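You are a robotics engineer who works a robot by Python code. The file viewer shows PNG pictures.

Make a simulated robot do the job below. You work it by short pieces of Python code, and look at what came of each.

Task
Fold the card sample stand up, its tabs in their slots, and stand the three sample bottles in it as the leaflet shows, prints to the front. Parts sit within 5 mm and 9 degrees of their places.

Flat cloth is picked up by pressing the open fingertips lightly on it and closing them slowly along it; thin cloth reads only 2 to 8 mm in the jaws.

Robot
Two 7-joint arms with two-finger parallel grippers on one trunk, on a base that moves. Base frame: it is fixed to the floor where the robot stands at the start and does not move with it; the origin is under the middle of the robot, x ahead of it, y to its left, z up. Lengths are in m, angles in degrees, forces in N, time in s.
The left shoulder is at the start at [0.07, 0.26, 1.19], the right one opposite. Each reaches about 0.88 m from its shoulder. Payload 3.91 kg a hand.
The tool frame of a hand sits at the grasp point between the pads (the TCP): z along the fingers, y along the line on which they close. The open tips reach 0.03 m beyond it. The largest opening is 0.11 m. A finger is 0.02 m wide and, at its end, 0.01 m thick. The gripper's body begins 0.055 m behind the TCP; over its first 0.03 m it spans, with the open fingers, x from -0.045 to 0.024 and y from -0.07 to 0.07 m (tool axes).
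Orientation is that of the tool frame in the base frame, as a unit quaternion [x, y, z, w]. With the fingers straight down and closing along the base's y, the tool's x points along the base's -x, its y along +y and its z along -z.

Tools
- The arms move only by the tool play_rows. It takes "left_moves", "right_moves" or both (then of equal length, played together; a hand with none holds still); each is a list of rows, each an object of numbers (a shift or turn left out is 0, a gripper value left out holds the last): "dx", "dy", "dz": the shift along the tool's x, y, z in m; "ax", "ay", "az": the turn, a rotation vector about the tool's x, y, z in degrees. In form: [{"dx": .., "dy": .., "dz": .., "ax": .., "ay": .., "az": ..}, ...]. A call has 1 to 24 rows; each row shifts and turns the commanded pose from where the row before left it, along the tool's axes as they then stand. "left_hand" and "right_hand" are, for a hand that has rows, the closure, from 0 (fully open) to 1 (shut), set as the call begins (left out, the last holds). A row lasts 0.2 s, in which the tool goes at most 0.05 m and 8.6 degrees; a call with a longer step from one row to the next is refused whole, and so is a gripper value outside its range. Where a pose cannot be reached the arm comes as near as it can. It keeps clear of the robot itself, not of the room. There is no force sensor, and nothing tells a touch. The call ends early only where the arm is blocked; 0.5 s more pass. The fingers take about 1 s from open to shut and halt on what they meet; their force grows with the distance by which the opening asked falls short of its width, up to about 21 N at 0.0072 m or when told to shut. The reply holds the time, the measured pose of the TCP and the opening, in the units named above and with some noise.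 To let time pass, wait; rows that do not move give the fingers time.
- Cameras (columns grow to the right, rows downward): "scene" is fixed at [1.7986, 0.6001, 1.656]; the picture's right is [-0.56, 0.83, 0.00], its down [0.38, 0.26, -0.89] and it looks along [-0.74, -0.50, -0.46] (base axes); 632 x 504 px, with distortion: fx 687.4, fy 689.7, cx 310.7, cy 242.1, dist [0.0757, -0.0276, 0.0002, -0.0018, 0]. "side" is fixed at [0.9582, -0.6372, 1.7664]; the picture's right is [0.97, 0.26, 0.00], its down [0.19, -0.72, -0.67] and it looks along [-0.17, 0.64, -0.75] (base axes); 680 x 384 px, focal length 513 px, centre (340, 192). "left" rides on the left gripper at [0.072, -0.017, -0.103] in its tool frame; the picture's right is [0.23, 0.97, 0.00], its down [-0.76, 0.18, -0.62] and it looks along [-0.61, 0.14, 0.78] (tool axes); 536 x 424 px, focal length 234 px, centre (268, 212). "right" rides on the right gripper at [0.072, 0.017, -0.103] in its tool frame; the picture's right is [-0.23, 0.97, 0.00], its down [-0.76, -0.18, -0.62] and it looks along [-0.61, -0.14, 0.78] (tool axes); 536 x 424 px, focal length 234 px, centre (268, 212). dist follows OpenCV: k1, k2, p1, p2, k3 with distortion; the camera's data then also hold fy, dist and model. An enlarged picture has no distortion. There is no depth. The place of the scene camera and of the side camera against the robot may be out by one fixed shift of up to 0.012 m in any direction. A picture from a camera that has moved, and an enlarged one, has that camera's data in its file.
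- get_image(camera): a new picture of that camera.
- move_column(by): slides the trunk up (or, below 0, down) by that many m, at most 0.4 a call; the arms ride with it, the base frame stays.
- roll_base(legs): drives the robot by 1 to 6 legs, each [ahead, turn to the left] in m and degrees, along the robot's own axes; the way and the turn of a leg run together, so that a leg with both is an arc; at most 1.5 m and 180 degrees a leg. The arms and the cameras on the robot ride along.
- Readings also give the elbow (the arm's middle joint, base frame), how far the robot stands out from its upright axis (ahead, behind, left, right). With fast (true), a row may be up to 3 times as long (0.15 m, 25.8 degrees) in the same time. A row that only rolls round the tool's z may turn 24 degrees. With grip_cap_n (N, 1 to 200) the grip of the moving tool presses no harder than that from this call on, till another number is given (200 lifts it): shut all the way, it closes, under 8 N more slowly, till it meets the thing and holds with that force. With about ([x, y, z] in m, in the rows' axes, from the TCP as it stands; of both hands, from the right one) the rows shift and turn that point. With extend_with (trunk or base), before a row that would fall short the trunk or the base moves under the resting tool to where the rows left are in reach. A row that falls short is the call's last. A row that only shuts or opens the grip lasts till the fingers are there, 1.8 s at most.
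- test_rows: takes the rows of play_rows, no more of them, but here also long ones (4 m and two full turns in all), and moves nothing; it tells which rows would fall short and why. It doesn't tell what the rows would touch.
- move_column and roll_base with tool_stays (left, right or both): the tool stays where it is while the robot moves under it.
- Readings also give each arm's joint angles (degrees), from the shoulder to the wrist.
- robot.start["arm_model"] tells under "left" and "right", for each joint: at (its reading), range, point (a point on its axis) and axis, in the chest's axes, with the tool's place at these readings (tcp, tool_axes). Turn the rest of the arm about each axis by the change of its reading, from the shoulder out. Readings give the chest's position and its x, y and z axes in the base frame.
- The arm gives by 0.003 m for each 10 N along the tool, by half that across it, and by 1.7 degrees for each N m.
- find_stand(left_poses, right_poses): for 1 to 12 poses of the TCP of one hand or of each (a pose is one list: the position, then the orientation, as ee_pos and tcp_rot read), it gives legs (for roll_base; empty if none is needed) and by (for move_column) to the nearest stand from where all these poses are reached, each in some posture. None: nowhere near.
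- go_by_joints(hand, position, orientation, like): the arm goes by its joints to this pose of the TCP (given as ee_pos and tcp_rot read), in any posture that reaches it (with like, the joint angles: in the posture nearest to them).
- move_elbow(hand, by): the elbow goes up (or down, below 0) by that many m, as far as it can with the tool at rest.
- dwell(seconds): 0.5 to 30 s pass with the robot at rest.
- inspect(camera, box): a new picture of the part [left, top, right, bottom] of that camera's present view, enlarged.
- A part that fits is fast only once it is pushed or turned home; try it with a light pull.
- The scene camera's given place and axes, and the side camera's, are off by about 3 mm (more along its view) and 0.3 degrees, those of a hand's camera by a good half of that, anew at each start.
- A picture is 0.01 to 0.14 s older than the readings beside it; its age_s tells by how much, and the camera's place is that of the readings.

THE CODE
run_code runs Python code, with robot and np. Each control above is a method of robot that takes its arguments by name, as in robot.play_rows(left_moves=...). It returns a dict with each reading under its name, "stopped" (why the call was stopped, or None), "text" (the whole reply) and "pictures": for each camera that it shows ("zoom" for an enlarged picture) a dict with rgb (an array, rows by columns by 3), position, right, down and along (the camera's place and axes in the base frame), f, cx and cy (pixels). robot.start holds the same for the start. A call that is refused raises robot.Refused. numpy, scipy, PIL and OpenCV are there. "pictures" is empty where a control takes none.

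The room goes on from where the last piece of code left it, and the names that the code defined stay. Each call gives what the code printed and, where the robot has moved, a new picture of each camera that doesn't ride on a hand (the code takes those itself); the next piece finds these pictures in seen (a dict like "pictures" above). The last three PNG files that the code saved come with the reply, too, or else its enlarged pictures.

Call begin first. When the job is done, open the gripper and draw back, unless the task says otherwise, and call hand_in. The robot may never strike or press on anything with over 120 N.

Request:
begin()

```text
The code runs in /workdir/runs/start0.
t: 0.0
left_ee_pos: [0.5413, 0.2282, 1.0955]
left_tcp_rot: [0.0, 1.0, 0.0, 0.0]
left_gripper_width: 0.11
left_joint angles: [121.3, 26.7, -109.2, 94.7, -83.6, 27.3, 154.8]
left_elbow: [0.3758, 0.4037, 1.3656]
right_ee_pos: [0.3524, -0.1616, 1.1588]
right_tcp_rot: [0.001, 1.0, 0.001, 0.001]
right_gripper_width: 0.1097
right_joint angles: [135.0, 28.3, -92.7, 133.1, -74.1, 41.2, -160.1]
right_elbow: [0.3184, -0.4116, 1.4354]
trunk travel left (down, up): [-0.7, 0.24]
robot x, y, heading: [-0.0003, -0.0001, 0.2]
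stands out: [0.593, 0.284, 0.48, 0.475]
chest position: [0.0008, 0.0001, 1.1894]
chest axes: [[1.0, 0.0, -0.0002], [0.0, 1.0, 0.0], [0.0002, 0.0, 1.0]]
at 0 s; pictures: scene, side
```

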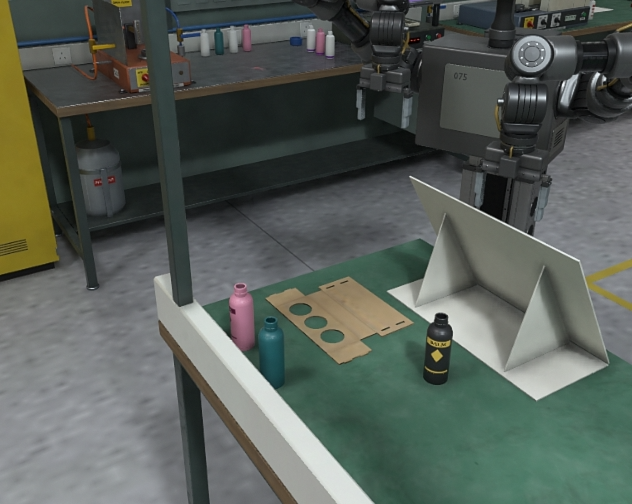

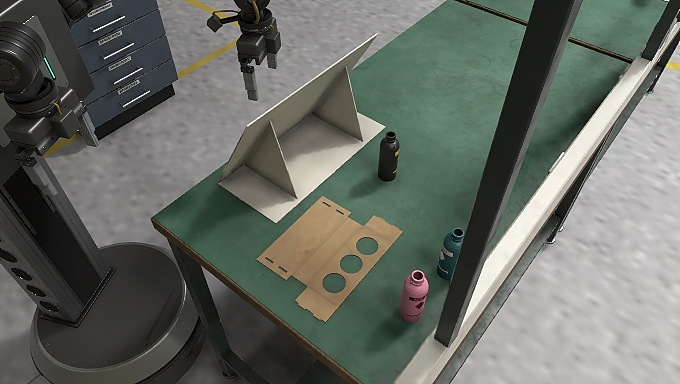

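```python
from PIL import Image
print(robot.start.keys())
print(robot.start['text'] if 'text' in robot.start else '')
print(robot.start['arm_model'])
def save(p,name,scale=1):
    im=Image.fromarray(p['rgb'])
    if scale!=1: im=im.resize((int(im.width*scale),int(im.height*scale)),Image.LANCZOS)
    im.save(name)
r=robot.get_image(camera='left');pl=r['pictures']['left'];save(pl,'l.png',2)
r=robot.get_image(camera='right');pr=r['pictures']['right'];save(pr,'r.png',2)
print({k:v for k,v in pl.items() if k!='rgb'})
r=robot.inspect(camera='side',box=[240,180,420,335]);save(r['pictures']['zoom'],'z.png')
print({k:v for k,v in r['pictures']['zoom'].items() if k!='rgb'}, r['pictures']['zoom']['rgb'].shape)
```

```text
dict_keys(['stopped', 'text', 't', 'left_ee_pos', 'left_tcp_rot', 'left_gripper_width', 'left_joint angles', 'left_elbow', 'right_ee_pos', 'right_tcp_rot', 'right_gripper_width', 'right_joint angles', 'right_elbow', 'trunk travel left (down, up)', 'robot x, y, heading', 'stands out', 'chest position', 'chest axes', 'pictures', 'arm_model'])
t: 0.0
left_ee_pos: [0.5413, 0.2282, 1.0955]
left_tcp_rot: [0.0, 1.0, 0.0, 0.0]
left_gripper_width: 0.11
left_joint angles: [121.3, 26.7, -109.2, 94.7, -83.6, 27.3, 154.8]
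left_elbow: [0.3758, 0.4037, 1.3656]
right_ee_pos: [0.3524, -0.1616, 1.1588]
right_tcp_rot: [0.001, 1.0, 0.001, 0.001]
right_gripper_width: 0.1097
right_joint angles: [135.0, 28.3, -92.7, 133.1, -74.1, 41.2, -160.1]
right_elbow: [0.3184, -0.4116, 1.4354]
trunk travel left (down, up): [-0.7, 0.24]
robot x, y, heading: [-0.0003, -0.0001, 0.2]
stands out: [0.593, 0.284, 0.48, 0.475]
chest position: [0.0008, 0.0001, 1.1894]
chest axes: [[1.0, 0.0, -0.0002], [0.0, 1.0, 0.0], [0.0002, 0.0, 1.0]]
{'left': {'at': [121.32, 26.68, -109.21, 94.67, -83.65, 27.26, 154.77], 'range': [[-66.0, 170.0], [-23.0, 147.0], [-147.0, 147.0], [2.0, 144.0], [-84.0, 84.0], [-115.0, 115.0], [-172.0, 172.0]], 'point': [[0.0698, 0.1878, 0.0001], [0.0698, 0.2601, 0.0001], [0.1564, 0.3111, 0.0528], [0.3751, 0.4039, 0.174], [0.509, 0.212, 0.1654], [0.5412, 0.2271, 0.0965], [0.5412, 0.2271, 0.0415]], 'axis': [[0.0, -1.0, 0.0], [-0.52, 0.0, 0.8542], [-0.7632, -0.449, -0.4646], [0.3648, 0.294, -0.8834], [-0.8041, -0.3789, -0.4581], [-0.4262, 0.9046, -0.0001], [-0.0002, 0.0, 1.0]], 'slides': [False, False, False, False, False, False, False], 'tcp': [0.5412, 0.2271, -0.0935], 'tool_axes': [[-1.0, 0.0, -0.0002], [0.0, 1.0, 0.0], [0.0002, 0.0, -1.0]]}, 'right': {'at': [134.98, 28.3, -92.71, 133.07, -74.07, 41.2, -160.1], 'range': [[-66.0, 170.0], [-23.0, 147.0], [-147.0, 147.0], [2.0, 144.0], [-84.0, 84.0], [-115.0, 115.0], [-172.0, 172.0]], 'point': [[0.0698, -0.1878, 0.0001], [0.0698, -0.2602, 0.0001], [0.1405, -0.314, 0.0707], [0.3169, -0.4123, 0.245], [0.3026, -0.1802, 0.2179], [0.3507, -0.1627, 0.1597], [0.3508, -0.1626, 0.1047]], 'axis': [[0.0, -1.0, 0.0], [0.7069, 0.0, -0.7073], [0.6227, -0.4741, 0.6224], [-0.6903, 0.0417, 0.7223], [0.7065, 0.2542, 0.6605], [-0.3395, 0.9406, 0.0012], [0.0019, 0.002, -1.0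]], 'slides': [False, False, False, False, False, False, False], 'tcp': [0.351, -0.1624, -0.0303], 'tool_axes': [[-1.0, 0.0009, -0.0019], [0.0009, 1.0, 0.002], [0.0019, 0.002, -1.0]]}}
{'position': array([0.469 , 0.2108, 1.2005]), 'right': array([-2.274e-01,  9.738e-01,  5.000e-04]), 'down': array([0.7611, 0.1774, 0.6239]), 'along': array([ 0.6075,  0.1422, -0.7816]), 'f': 234.0, 'cx': 268.0, 'cy': 212.0, 'age_s': 0.095}
{'position': array([ 0.9582, -0.6372,  1.7664]), 'right': array([0.9655, 0.2604, 0.    ]), 'down': array([ 0.1943, -0.7206, -0.6655]), 'along': array([-0.1733,  0.6426, -0.7464]), 'f': 1271.4, 'cx': 364.8, 'cy': 29.7, 'age_s': 0.087} (384, 680, 3)
at 0 s; pictures: l.png, r.png, z.png
```

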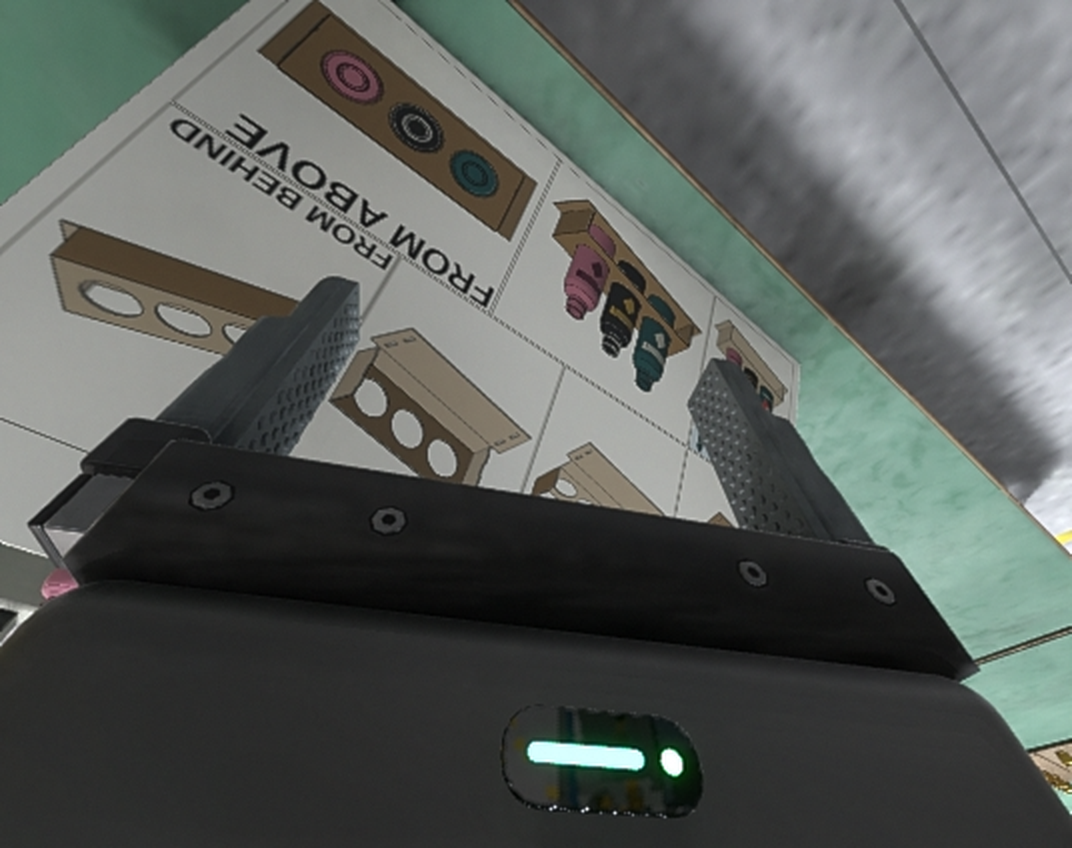

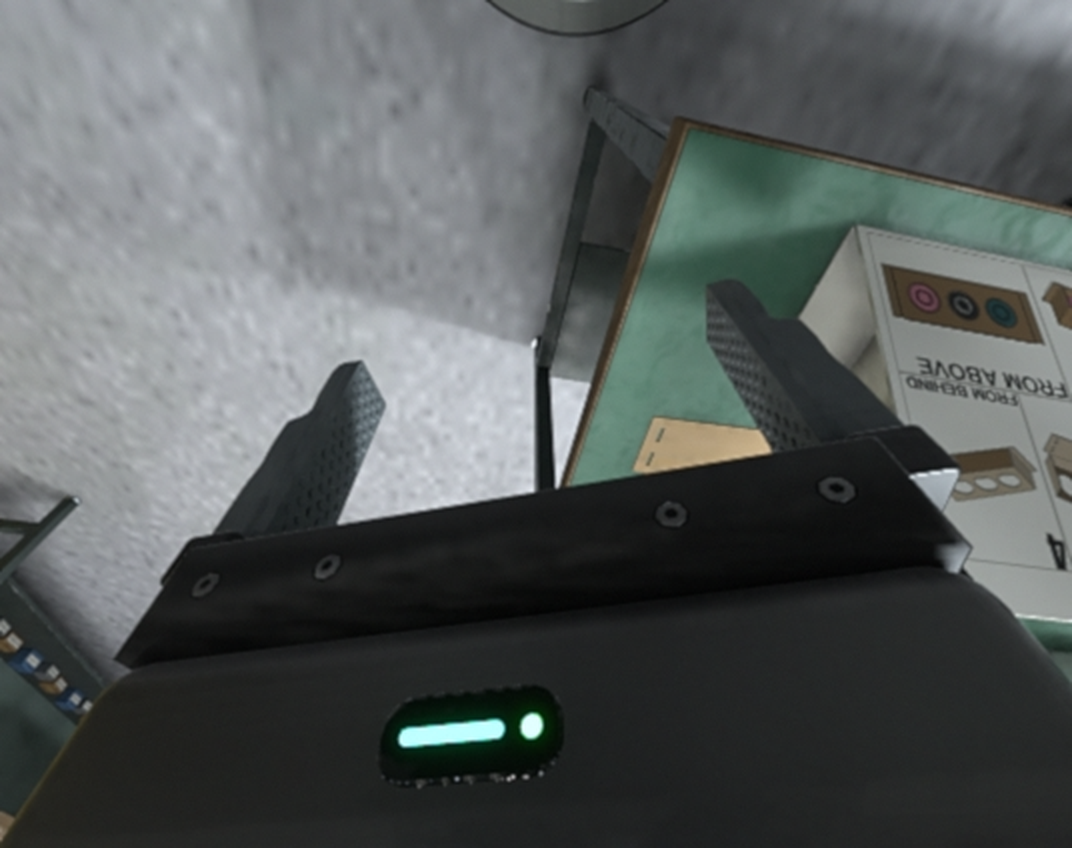

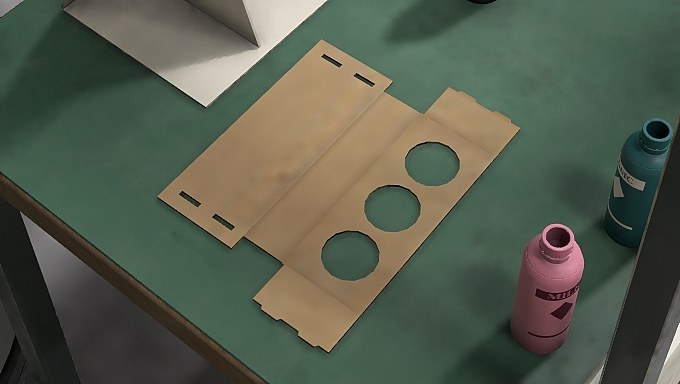

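```python
import cv2
from scipy.spatial.transform import Rotation as Rot
np.set_printoptions(precision=4,suppress=True,linewidth=150)
print({k:v for k,v in robot.start['pictures']['scene'].items() if k!='rgb'})
def ray(p,u,v):
    fx=p['f'];fy=p.get('fy',fx)
    if p.get('dist') is not None and np.any(np.array(p['dist'])!=0):
        K=np.array([[fx,0,p['cx']],[0,fy,p['cy']],[0,0,1.]])
        x,y=cv2.undistortPoints(np.array([[[u,v]]],float),K,np.array(p['dist'],float))[0,0]
    else: x=(u-p['cx'])/fx;y=(v-p['cy'])/fy
    d=np.array(p['along'])+x*np.array(p['right'])+y*np.array(p['down'])
    return np.array(p['position'],float),d/np.linalg.norm(d)
def onz(p,u,v,z):
    o,d=ray(p,u,v);return o+d*(z-o[2])/d[2]
def proj(p,P):
    P=np.asarray(P,float);q=P-np.array(p['position'])
    z=q@np.array(p['along']);x=q@np.array(p['right'])/z;y=q@np.array(p['down'])/z
    if p.get('dist') is not None:
        k1,k2,p1,p2,k3=p['dist'];r2=x*x+y*y;s=1+k1*r2+k2*r2**2+k3*r2**3
        x,y=x*s+2*p1*x*y+p2*(r2+2*x*x),y*s+p1*(r2+2*y*y)+2*p2*x*y
    return np.stack([p['cx']+p['f']*x,p['cy']+p.get('fy',p['f'])*y],-1)
def tri(obs):
    A=np.zeros((3,3));b=np.zeros(3);rs=[]
    for p,u,v in obs:
        o,d=ray(p,u,v);M=np.eye(3)-np.outer(d,d);A+=M;b+=M@o;rs.append((o,d))
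    P=np.linalg.solve(A,b)
    return P,[round(float(np.linalg.norm(np.cross(P-o,d))),4) for o,d in rs]
def zoom(cam,box,name=None):
    z=robot.inspect(camera=cam,box=[int(b) for b in box])['pictures']['zoom']
    if name: save(z,name)
    return z
zs1=zoom('scene',[255,260,425,375],'a.png')
zd1=r['pictures']['zoom']
zs2=zoom('scene',[370,165,630,410],'b.png')
zd2=zoom('side',[190,20,410,230],'c.png')
```

```text
{'position': array([1.7986, 0.6001, 1.656 ]), 'right': array([-0.5587,  0.8294,  0.    ]), 'down': array([ 0.3801,  0.2561, -0.8888]), 'along': array([-0.7371, -0.4966, -0.4583]), 'f': 687.4, 'cx': 310.7, 'cy': 242.1, 'fy': 689.7, 'dist': array([ 0.0757, -0.0276,  0.0002, -0.0018,  0.    ]), 'model': 'radial', 'age_s': 0.106}
at 0 s; pictures: a.png, b.png, c.png
```

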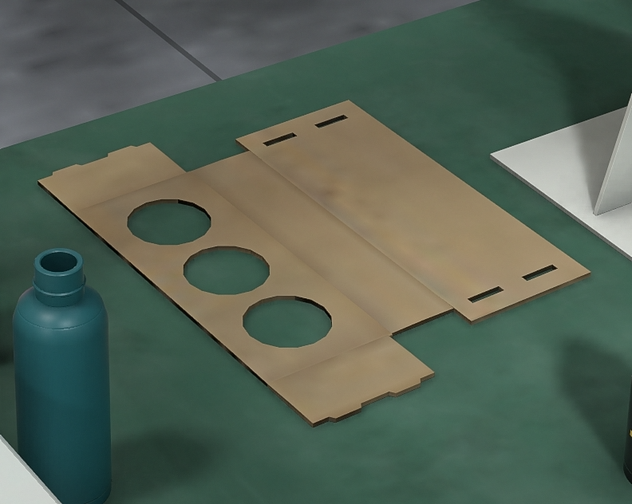

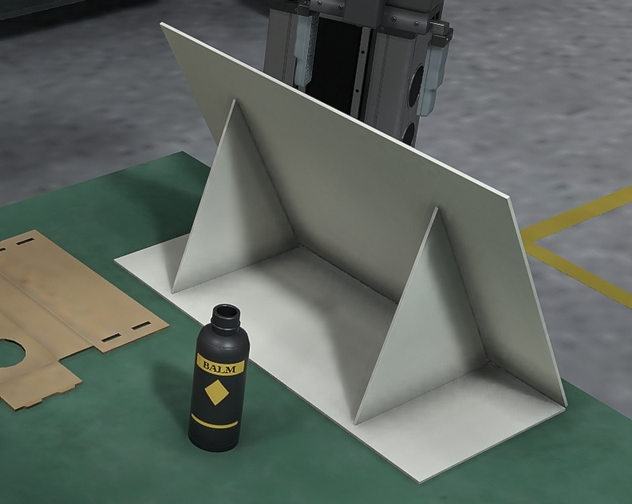

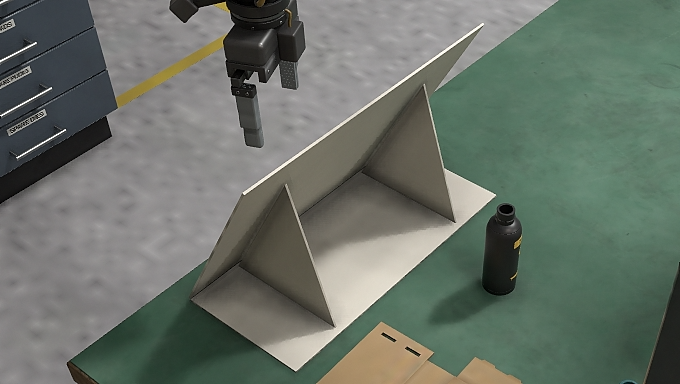

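```python
pairs={'baseA_-y':((350,100),(158,196)),'baseA_+y':((591,272),(321,40)),'baseB_+y':((470,320),(392,81)),'baseB_-y':((236,139),(231,247)),
'leg+y far':((314,423),(520,127)),'leg-y far':((38,180),(327,351)),'leg+y near':((435,372),(449,87)),'leg-y near':((151,142),(253,298))}
for k,(a,b) in pairs.items(): print(k,tri([(zs1,*a),(zd1,*b)]))
pairs={'lect top -y':((161,24),(243,192)),'lect top +y':((510,197),(484,24)),'lect base rear -y':((113,260),(296,370)),'lect base rear +y':((420,482),(496,195)),'black top':((226,311),(506,209))}
for k,(a,b) in pairs.items(): print(k,tri([(zs2,*a),(zd2,*b)]))
sc=robot.start['pictures']['scene'];sd=robot.start['pictures']['side']
print('teal',tri([(zs1,58,262),(zd1,656,130)]))
print('pink',tri([(sc,240,286),(zd1,557,236)]))
```

```text
baseA_-y (array([ 0.6258, -0.0878,  0.8664]), [0.0036, 0.0036])
baseA_+y (array([0.7102, 0.1182, 0.8652]), [0.0028, 0.0028])
baseB_+y (array([0.7878, 0.0857, 0.8662]), [0.0023, 0.0023])
baseB_-y (array([ 0.7029, -0.1202,  0.8667]), [0.0029, 0.0029])
leg+y far (array([0.9106, 0.0639, 0.8665]), [0.0025, 0.0025])
leg-y far (array([ 0.8057, -0.19  ,  0.8671]), [0.0027, 0.0027])
leg+y near (array([0.8394, 0.0929, 0.8661]), [0.0029, 0.0029])
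leg-y near (array([ 0.735 , -0.1602,  0.8669]), [0.0035, 0.0035])
lect top -y (array([0.5947, 0.0328, 1.127 ]), [0.0013, 0.0013])
lect top +y (array([0.7662, 0.4159, 1.1262]), [0.0026, 0.0026])
lect base rear -y (array([0.6335, 0.0141, 0.8669]), [0.0018, 0.0018])
lect base rear +y (array([0.803 , 0.3974, 0.8648]), [0.0021, 0.0021])
black top (array([0.8423, 0.2266, 0.9945]), [0.0021, 0.0021])
teal (array([ 1.0176, -0.0116,  0.9943]), [0.0023, 0.0023])
pink (array([ 0.9603, -0.1257,  0.9956]), [0.0022, 0.0022])
at 0 s; pictures: none, as the robot has not moved
```

```python
from scipy.spatial.transform import Slerp
last=robot.start
cmd={h:(np.array(last[h+'_ee_pos'],float),Rot.from_quat(last[h+'_tcp_rot']).as_matrix()) for h in('left','right')}
def meas(h,r=None):
    r=r or last
    return np.array(r[h+'_ee_pos'],float),Rot.from_quat(r[h+'_tcp_rot']).as_matrix()
def sync(h=None):
    for k in ([h] if h else ['left','right']): cmd[k]=meas(k)
def frame(z,y):
    z=np.array(z,float);z/=np.linalg.norm(z);y=np.array(y,float);y-=z*(y@z);y/=np.linalg.norm(y)
    return np.stack([np.cross(y,z),y,z],1)
def interp(p0,R0,p1,R1,step=0.04,astep=7,n=None):
    rv=Rot.from_matrix(R0.T@R1).as_rotvec()
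    if n is None: n=max(1,int(np.ceil(max(np.linalg.norm(p1-p0)/step,np.degrees(np.linalg.norm(rv))/astep)-1e-9)))
    return [(p0+(p1-p0)*i/n,R0@Rot.from_rotvec(rv*i/n).as_matrix()) for i in range(1,n+1)]
def torows(p0,R0,poses):
    rows=[]
    for p,R in poses:
        d=R0.T@(p-p0);a=np.degrees(Rot.from_matrix(R0.T@R).as_rotvec())
        rows.append(dict(dx=float(d[0]),dy=float(d[1]),dz=float(d[2]),ax=float(a[0]),ay=float(a[1]),az=float(a[2])))
        p0,R0=p,R
    return rows
def status(h):
    p,R=meas(h);pc,Rc=cmd[h]
    print(h,'t',last['t'],'pos',p,'err mm',np.round((p-pc)*1000,1),'ang',np.round(np.degrees(Rot.from_matrix(R@Rc.T).as_rotvec()),1),'w',last[h+'_gripper_width'],'q',last[h+'_joint angles'])
def play(paths,grip=None,quiet=False,**kw):
    """paths: {hand:[(p,R),...]} equal length"""
    global last
    n=max(len(v) for v in paths.values())
    paths={h:list(v)+[v[-1]]*(n-len(v)) for h,v in paths.items()}
    for i in range(0,n,24):
        a=dict(kw)
        for h,v in paths.items():
            a[h+'_moves']=torows(*cmd[h],v[i:i+24])
            if grip and h in grip and i==0: a[h+'_hand']=float(grip[h])
        last=robot.play_rows(**a)
        for h,v in paths.items(): cmd[h]=v[i:i+24][-1]
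        if last['stopped']:
            print('STOPPED',last['stopped']);print(last['text'])
            for h in paths: status(h);sync(h)
            return False
    if not quiet:
        for h in paths: status(h)
    return True
def path(h,wps,step=0.04,astep=7):
    p0,R0=cmd[h];out=[]
    for p,R in wps:
        p=p0 if p is None else np.array(p,float);R=R0 if R is None else R
        out+=interp(p0,R0,p,R,step,astep);p0,R0=p,R
    return out
def goto(h,p=None,R=None,step=0.04,astep=7,g=None,**kw):
    return play({h:path(h,[(p,R)],step,astep)},grip=None if g is None else {h:g},**kw)
def grip(h,g,n=1,**kw):
    return play({h:[cmd[h]]*n},grip={h:g},**kw)
def gw(w): return float(np.clip(1-w/0.11,0,1))
def test(h,wps):
    p0,R0=cmd[h];ps=[]
    for p,R in wps:
        p=p0 if p is None else np.array(p,float);R=R0 if R is None else R
        ps.append((p,R));p0,R0=p,R
    return robot.test_rows(**{h+'_moves':torows(*cmd[h],ps)})['text']
def pic(cam,name=None,scale=2,flip=False):
    p=robot.get_image(camera=cam)['pictures'][cam]
    if name:
        im=Image.fromarray(p['rgb']).resize((p['rgb'].shape[1]*scale,p['rgb'].shape[0]*scale),Image.LANCZOS)
        if flip: im=im.rotate(180)
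        im.save(name)
    return p
def rect(p,O,U,V,w,h,s):
    """rectified view: pixel (i,j)-> O+U*i/s+V*j/s"""
    ii,jj=np.meshgrid(np.arange(int(w*s)),np.arange(int(h*s)))
    P=np.array(O)+ii[...,None]/s*np.array(U)+jj[...,None]/s*np.array(V)
    uv=proj(p,P).astype(np.float32)
    return cv2.remap(p['rgb'],uv[...,0],uv[...,1],cv2.INTER_CUBIC)
print(onz(zs2,566,407,0.866),onz(zd2,191,298,0.866))
Rl=frame([0.55,-0.25,-0.8],[0.41,0.91,0])
print(test('left',[((0.43,0.32,1.16),None),((0.40,0.345,1.16),Rl)]))
```

```text
[0.6259 0.4752 0.866 ] [0.4616 0.0903 0.866 ]
every row is in reach
at 0 s; pictures: scene, side
```

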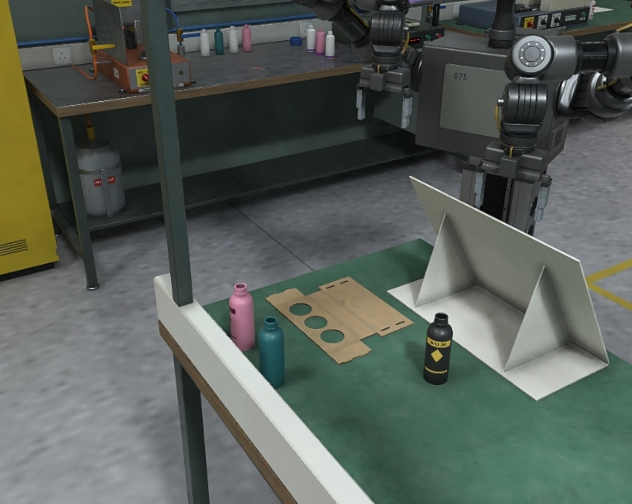

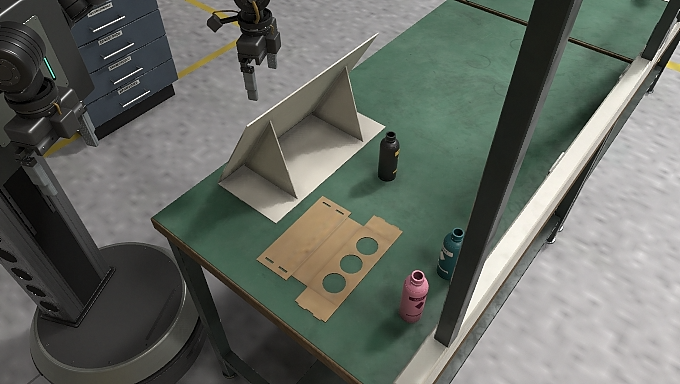

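```python
Rl=frame([0.6,-0.27,-0.75],[0.41,0.91,0])
play({'left':path('left',[((0.45,0.31,1.16),None),((0.44,0.335,1.15),Rl)])})
p=pic('left','l.png',2,True)
```

```text
left t 2.9 pos [0.4406 0.3342 1.1519] err mm [ 0.6 -0.8  1.9] ang [ 0.1 -0.1  0.1] w 0.11 q [148.7, 70.1, -117.1, 140.7, -65.1, 3.4, 140.5]
at 3 s; pictures: scene, side, l.png
```

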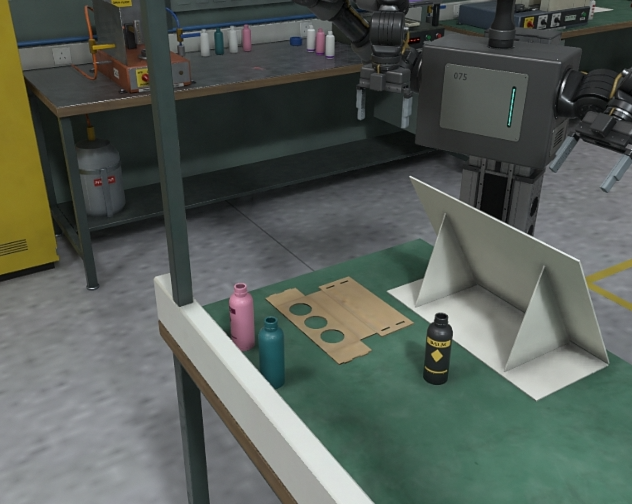

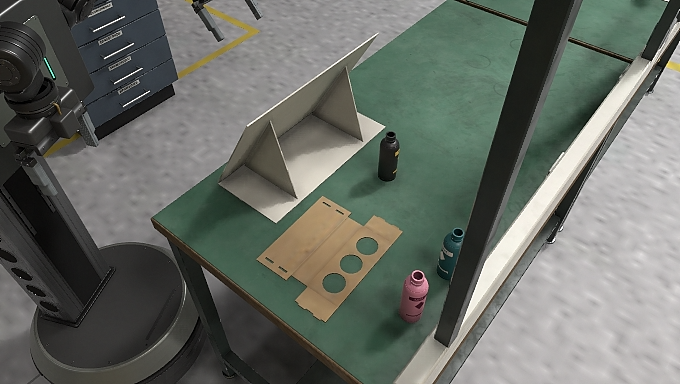

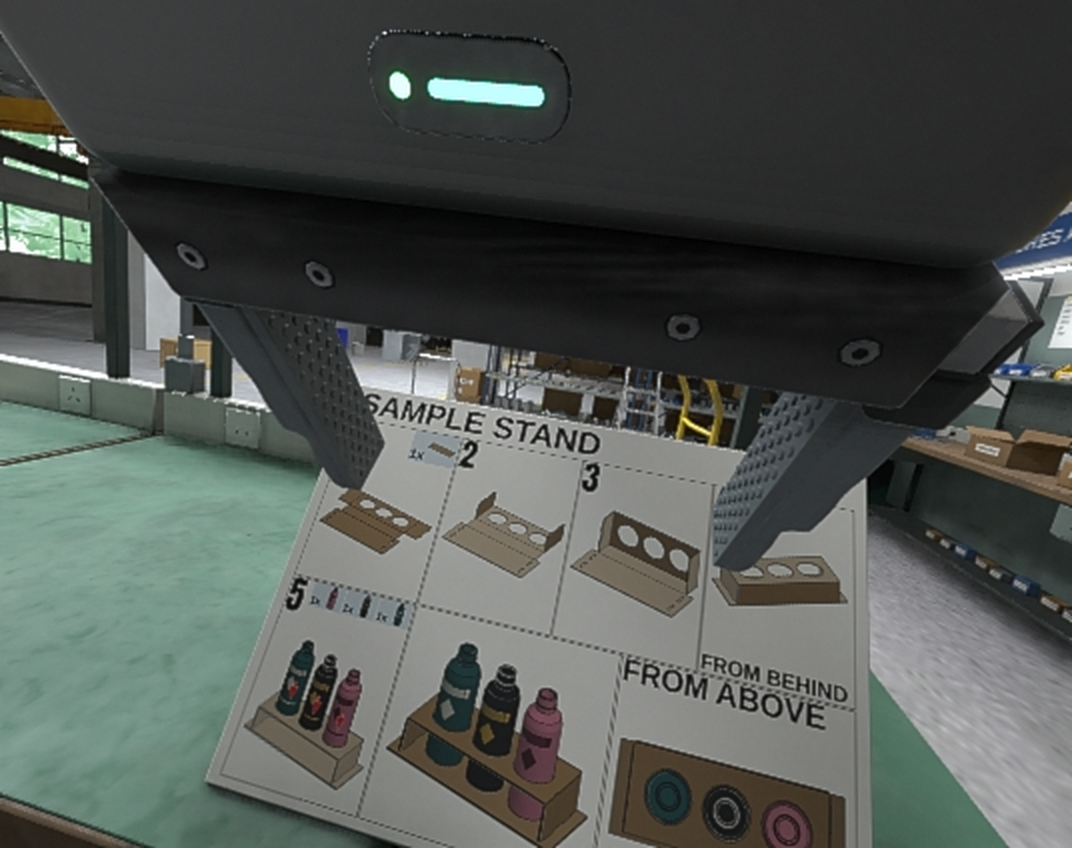

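```python
def zoomflip(cam,box,name,scale=2):
    z=zoom(cam,box)
    im=Image.fromarray(z['rgb']).rotate(180);im=im.resize((im.width*scale,im.height*scale),Image.LANCZOS);im.save(name);return z
def fb(x0,y0,x1,y1): return [536-x1/2,424-y1/2,536-x0/2,424-y0/2]
z=zoomflip('left',fb(300,400,600,620),'a.png')
z=zoomflip('left',fb(560,450,880,700),'b.png')
z=zoomflip('left',fb(220,560,620,846),'c.png')
```

```text
at 3 s; pictures: a.png, b.png, c.png
```

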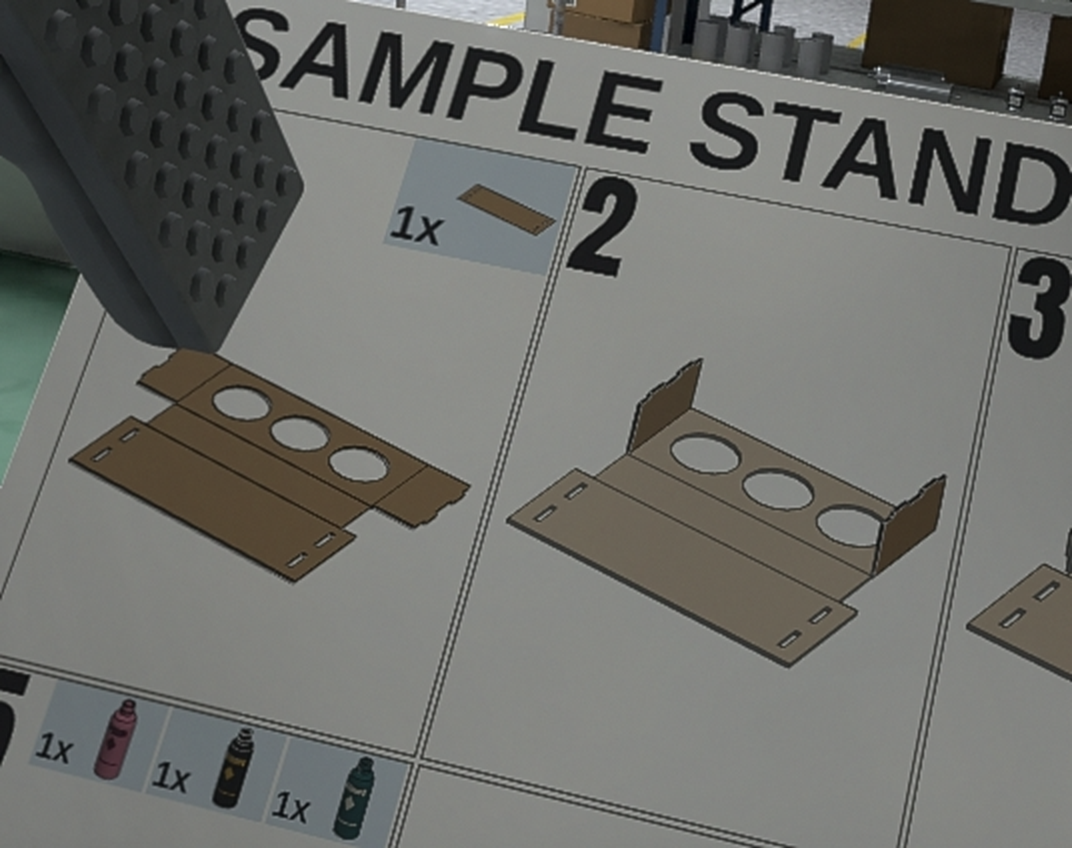

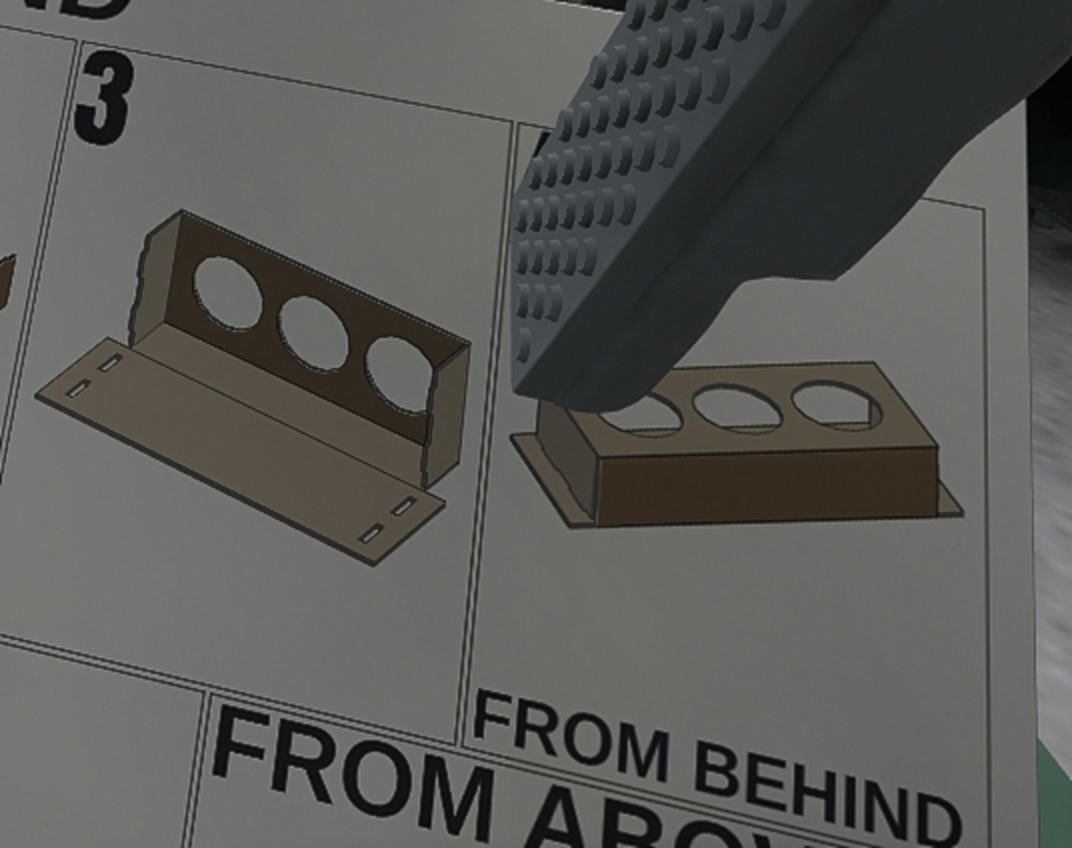

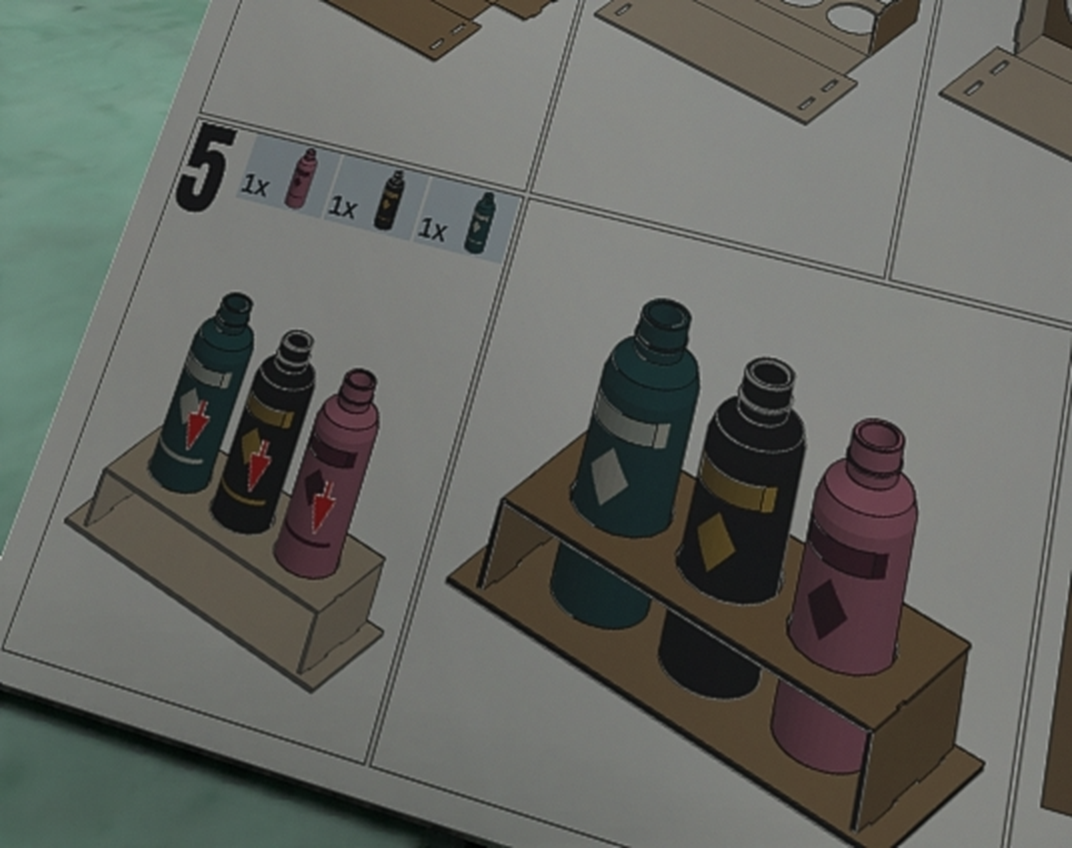

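```python
Rl=frame([0.5,-0.33,-0.8],[0.41,0.91,0])
goto('left',(0.47,0.265,1.16),Rl)
p=pic('left','l.png',2,True)
```

```text
left t 3.7 pos [0.4708 0.2649 1.1598] err mm [ 0.8 -0.1 -0.2] ang [ 0.3 -0.   0.2] w 0.11 q [141.6, 56.4, -114.0, 133.6, -58.7, 7.2, 146.4]
at 4 s; pictures: scene, side, l.png
```

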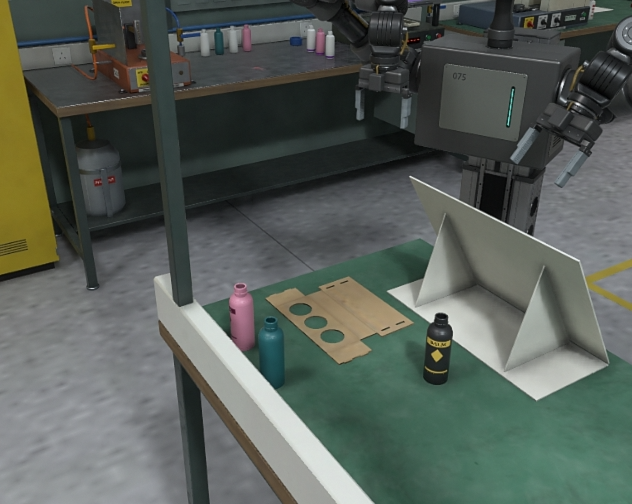

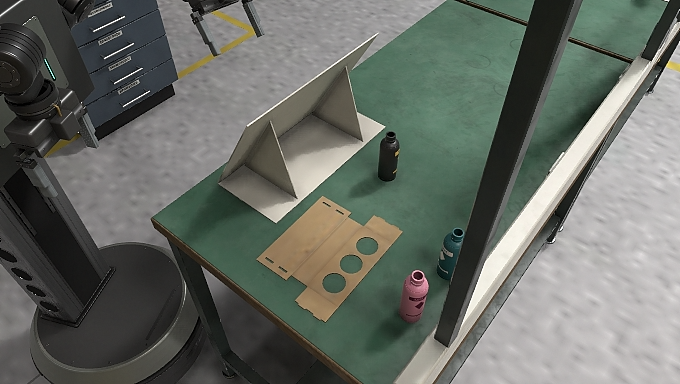

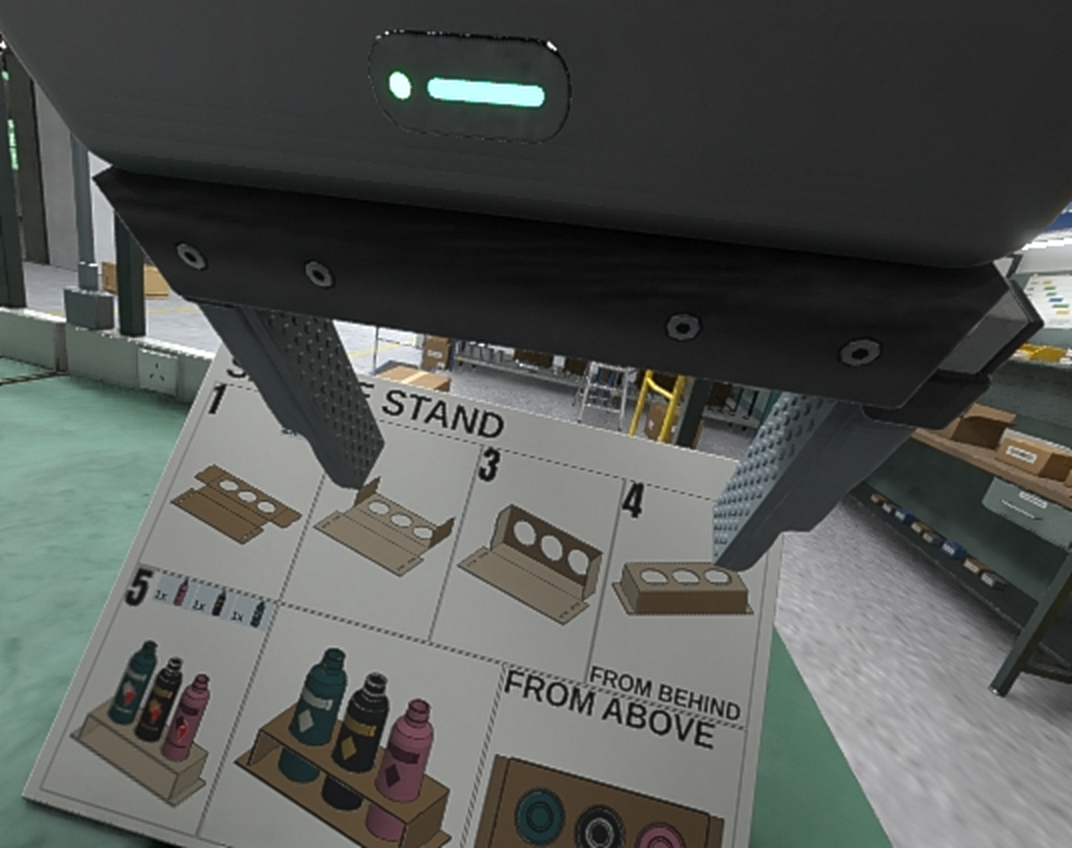

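```python
z=zoomflip('left',fb(590,530,780,660),'a.png')
sd=seen['side'];sc=seen['scene']
def topmap(p,x0=0.3,x1=1.3,y0=-0.5,y1=0.6,s=900,z=0.865,name='m.png',grid=0.1):
    im=rect(p,(x1,y1,z),(0,-1,0),(-1,0,0),y1-y0,x1-x0,s).copy()
    for x in np.arange(np.ceil(x0/grid)*grid,x1,grid):
        j=int((x1-x)*s);cv2.line(im,(0,j),(im.shape[1],j),(255,255,0),1);cv2.putText(im,'%.2f'%x,(2,j-2),0,0.4,(255,255,0))
    for y in np.arange(np.ceil(y0/grid)*grid,y1,grid):
        i=int((y1-y)*s);cv2.line(im,(i,0),(i,im.shape[0]),(255,255,0),1);cv2.putText(im,'%.2f'%y,(i+2,12),0,0.4,(255,255,0))
    Image.fromarray(im).save(name)
topmap(sd)
print('table corner',tri([(sd,152,217),(sc,421,238)]))
print(onz(sd,152,217,.864),onz(sd,362,380,.864),onz(sd,445,0,.864),onz(sc,421,238,.864),onz(sc,205,304,.864))
print('post',tri([(sd,441,347),(sc,183,304)]))
```

```text
table corner (array([ 0.3535, -0.0393,  0.8624]), [0.0039, 0.0039])
[ 0.3586 -0.0438  0.864 ] [ 0.9029 -0.282   0.864 ] [0.8703 1.1143 0.864 ] [ 0.3494 -0.0383  0.864 ] [ 0.8893 -0.2846  0.864 ]
post (array([ 1.0186, -0.2235,  0.9513]), [0.0058, 0.0058])
at 4 s; pictures: a.png, m.png
```

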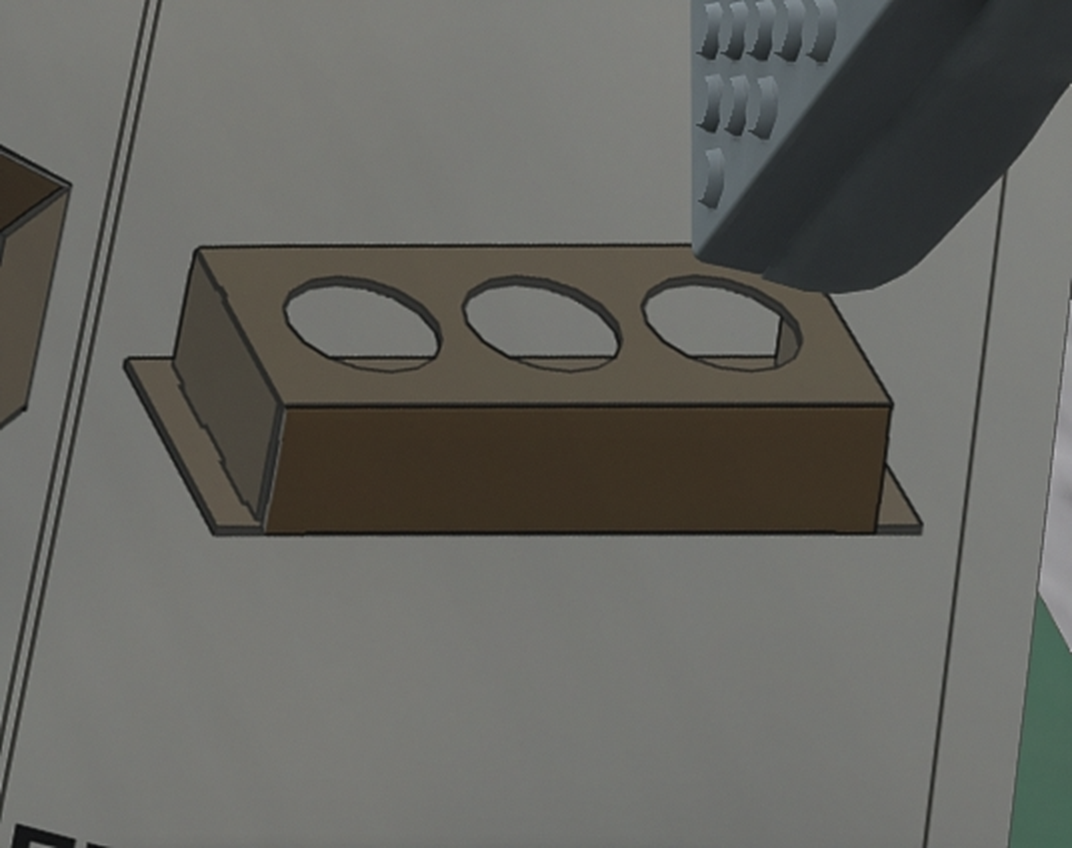

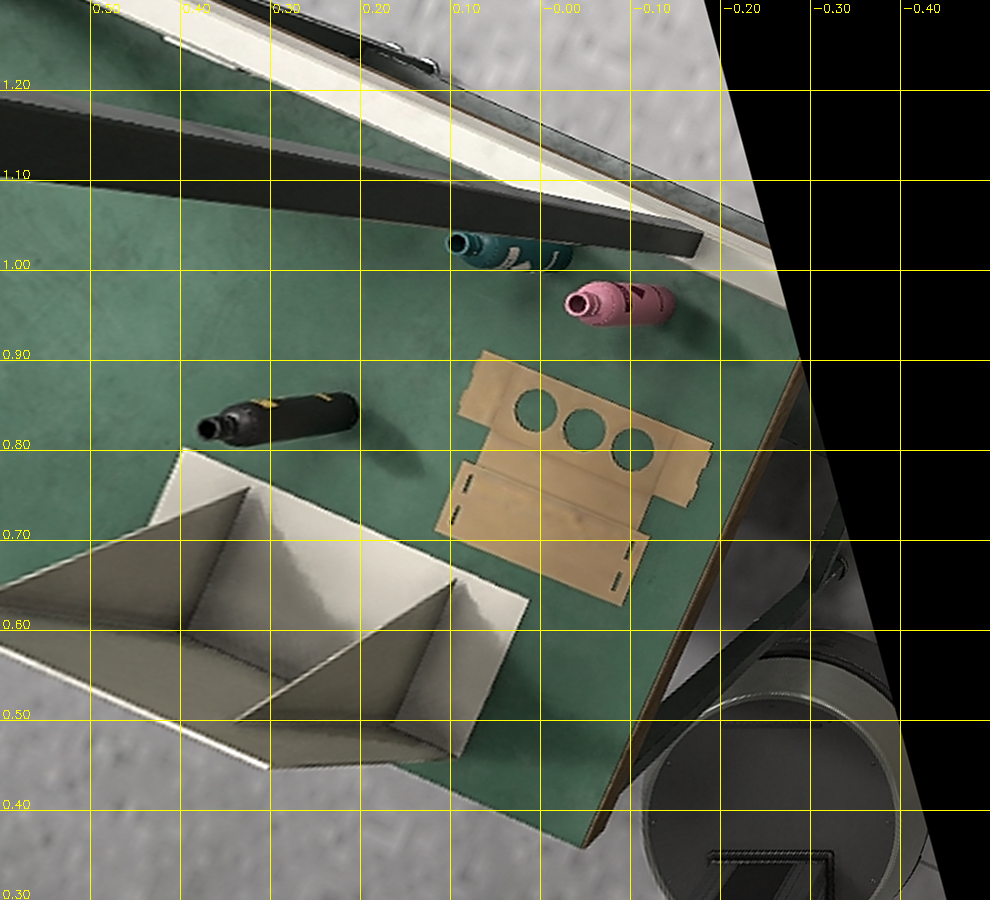

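```python
U=np.array([0.379,0.925,0]);U/=np.linalg.norm(U);V=np.array([U[1],-U[0],0]);Z=np.array([0,0,1.])
Rd=frame(-Z,U)
w=[((0.55,-0.2,1.16),Rd),((0.74,-0.14,1.1),Rd),((0.765,-0.09,1.0),Rd)]
print(test('right',w))
play({'right':path('right',w)})
p=pic('right','r.png',2,True)
```

```text
right hand would fall short: row 2, 3 (row 2: joint 3, 7 at its end (1 is at the shoulder); short by 0.178 m and 0.0 degrees; no clear posture reaches the last pose from here; it does with the base 0.1 m ahead and 0.0 to the left; it does with the tool turned by [12.0, -28.0, 0.0] degrees about the base axes; with extend_with the robot looks for a place from which the rows are in reach)
right t 5.7 pos [ 0.5744 -0.1913  1.1515] err mm [-190.6 -101.3  151.5] ang [-0.  -0.1  0. ] w 0.1097 q [140.4, 8.0, -146.0, 87.1, -46.0, 51.7, -173.3]
at 6 s; pictures: scene, side, r.png
```

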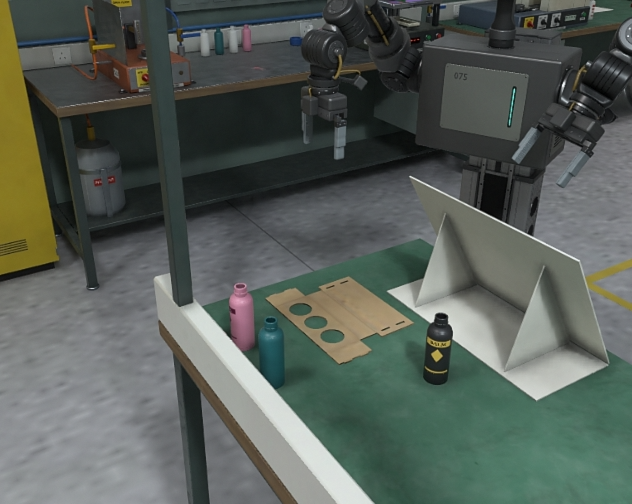

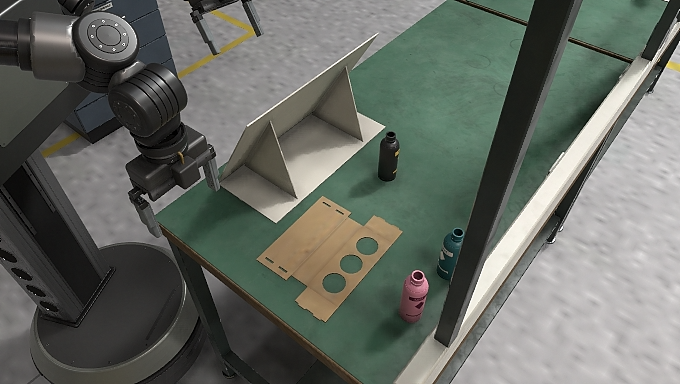

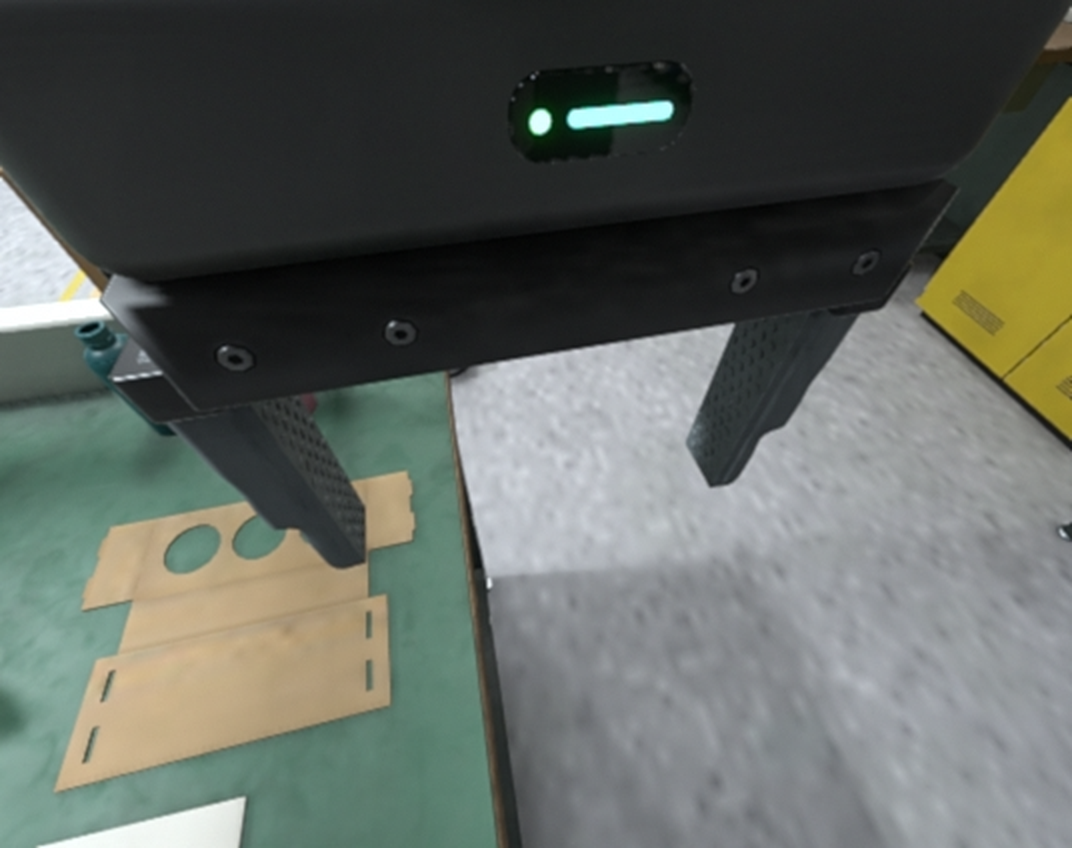

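```python
print(last['text'])
sync()
AM=robot.start['arm_model']
def rodr(a,t):
    K=np.array([[0,-a[2],a[1]],[a[2],0,-a[0]],[-a[1],a[0],0]]);return np.eye(3)+np.sin(t)*K+(1-np.cos(t))*K@K
MD={h:dict(at=np.array(AM[h]['at']),rng=np.array(AM[h]['range']),pt=np.array(AM[h]['point']),ax=np.array([np.array(a)/np.linalg.norm(a) for a in AM[h]['axis']]),tcp=np.array(AM[h]['tcp']),R=np.array(AM[h]['tool_axes']).T) for h in AM}
def fk(h,q):
    m=MD[h];R=np.eye(3);t=np.zeros(3);pts=[];axs=[]
    for i in range(7):
        pts.append(R@m['pt'][i]+t);axs.append(R@m['ax'][i])
        Ri=rodr(m['ax'][i],np.radians(q[i]-m['at'][i]));t=t+R@(m['pt'][i]-Ri@m['pt'][i]);R=R@Ri
    return R@m['tcp']+t,R@m['R'],np.array(pts),np.array(axs)
def chest(r=None):
    r=r or last
    return np.array(r['chest position']),np.array(r['chest axes']).T
for h in MD:
    p,R,pts,_=fk(h,last[h+'_joint angles']);c,C=chest()
    print(h,c+C@p,meas(h)[0],np.degrees(Rot.from_matrix((C@R).T@meas(h)[1]).magnitude()),c+C@pts[3],last[h+'_elbow'])
    p,R,pts,ax=fk(h,np.zeros(7));print(p,R,pts,ax)
print('other bench leg',onz(sc,92,288,0),'cabinet',onz(sc,58,268,0),onz(sc,0,282,0),'bench far',onz(sc,330,190,0))
```

```text
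t: 5.7
left_ee_pos: [0.4686, 0.264, 1.1612]
left_tcp_rot: [0.213, 0.925, -0.11, 0.296]
left_gripper_width: 0.11
left_joint angles: [141.5, 56.5, -114.0, 133.4, -58.5, 7.4, 146.2]
left_elbow: [0.2263, 0.5603, 1.3653]
right_ee_pos: [0.5744, -0.1913, 1.1515]
right_tcp_rot: [0.193, 0.981, 0.0, 0.001]
right_gripper_width: 0.1097
right_joint angles: [140.4, 8.0, -146.0, 87.1, -46.0, 51.7, -173.3]
right_elbow: [0.3288, -0.2947, 1.4615]
right hand out of reach, approached as far as the arm can: row 7 (row 7: joint 3, 7 at its end (1 is at the shoulder); short by 0.006 m and 0.0 degrees)
right joints allow a turn about the tool's z of: [360.0, 0.0]
trunk travel left (down, up): [-0.7, 0.24]
robot x, y, heading: [-0.0003, -0.0001, 0.2]
stands out: [0.624, 0.284, 0.634, 0.37]
chest position: [0.0001, -0.0008, 1.1901]
chest axes: [[1.0, -0.0001, 0.0005], [0.0001, 1.0, 0.0006], [-0.0005, -0.0006, 1.0]]
left [0.4701 0.2633 1.1615] [0.4686 0.264  1.1612] 0.05222974352976112 [0.2244 0.5591 1.3647] [0.2263, 0.5603, 1.3653]
[ 0.0698  0.2602 -0.8779] [[-1.     -0.0001  0.    ]
 [-0.0001  1.     -0.    ]
 [-0.     -0.     -1.    ]] [[ 0.0698  0.1878  0.0001]
 [ 0.0698  0.2601  0.0001]
 [ 0.0698  0.2602 -0.1134]
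 [ 0.1008  0.2602 -0.3783]
 [ 0.0699  0.2601 -0.6104]
 [ 0.0698  0.2602 -0.6879]
 [ 0.0698  0.2602 -0.7429]] [[ 0.     -1.      0.    ]
 [ 1.      0.      0.0002]
 [-0.0002 -0.      1.    ]
 [-0.     -1.     -0.    ]
 [ 1.      0.      0.0001]
 [ 0.     -1.      0.    ]
 [-0.      0.      1.    ]]
right [ 0.5745 -0.1913  1.1514] [ 0.5744 -0.1913  1.1515] 0.09947947075378345 [ 0.33   -0.2966  1.4644] [0.3288, -0.2947, 1.4615]
[ 0.0698 -0.2604 -0.8779] [[-1.     -0.      0.    ]
 [-0.      1.     -0.0001]
 [-0.     -0.0001 -1.    ]] [[ 0.0698 -0.1878  0.0001]
 [ 0.0698 -0.2602  0.0001]
 [ 0.0698 -0.2602 -0.1134]
 [ 0.1008 -0.2603 -0.3783]
 [ 0.0699 -0.2603 -0.6104]
 [ 0.0699 -0.2603 -0.6879]
 [ 0.0699 -0.2603 -0.7429]] [[ 0.     -1.      0.    ]
 [-1.      0.     -0.0001]
 [ 0.0001 -0.     -1.    ]
 [ 0.     -1.      0.0001]
 [-1.     -0.     -0.0001]
 [-0.     -1.      0.0001]
 [ 0.     -0.0001 -1.    ]]
other bench leg [ 0.0817 -1.7742  0.    ] cabinet [ 0.046  -2.0577  0.    ] [ 0.2788 -2.1686  0.    ] bench far [-1.5097 -1.4854  0.    ]
at 6 s; pictures: none, as the robot has not moved
```

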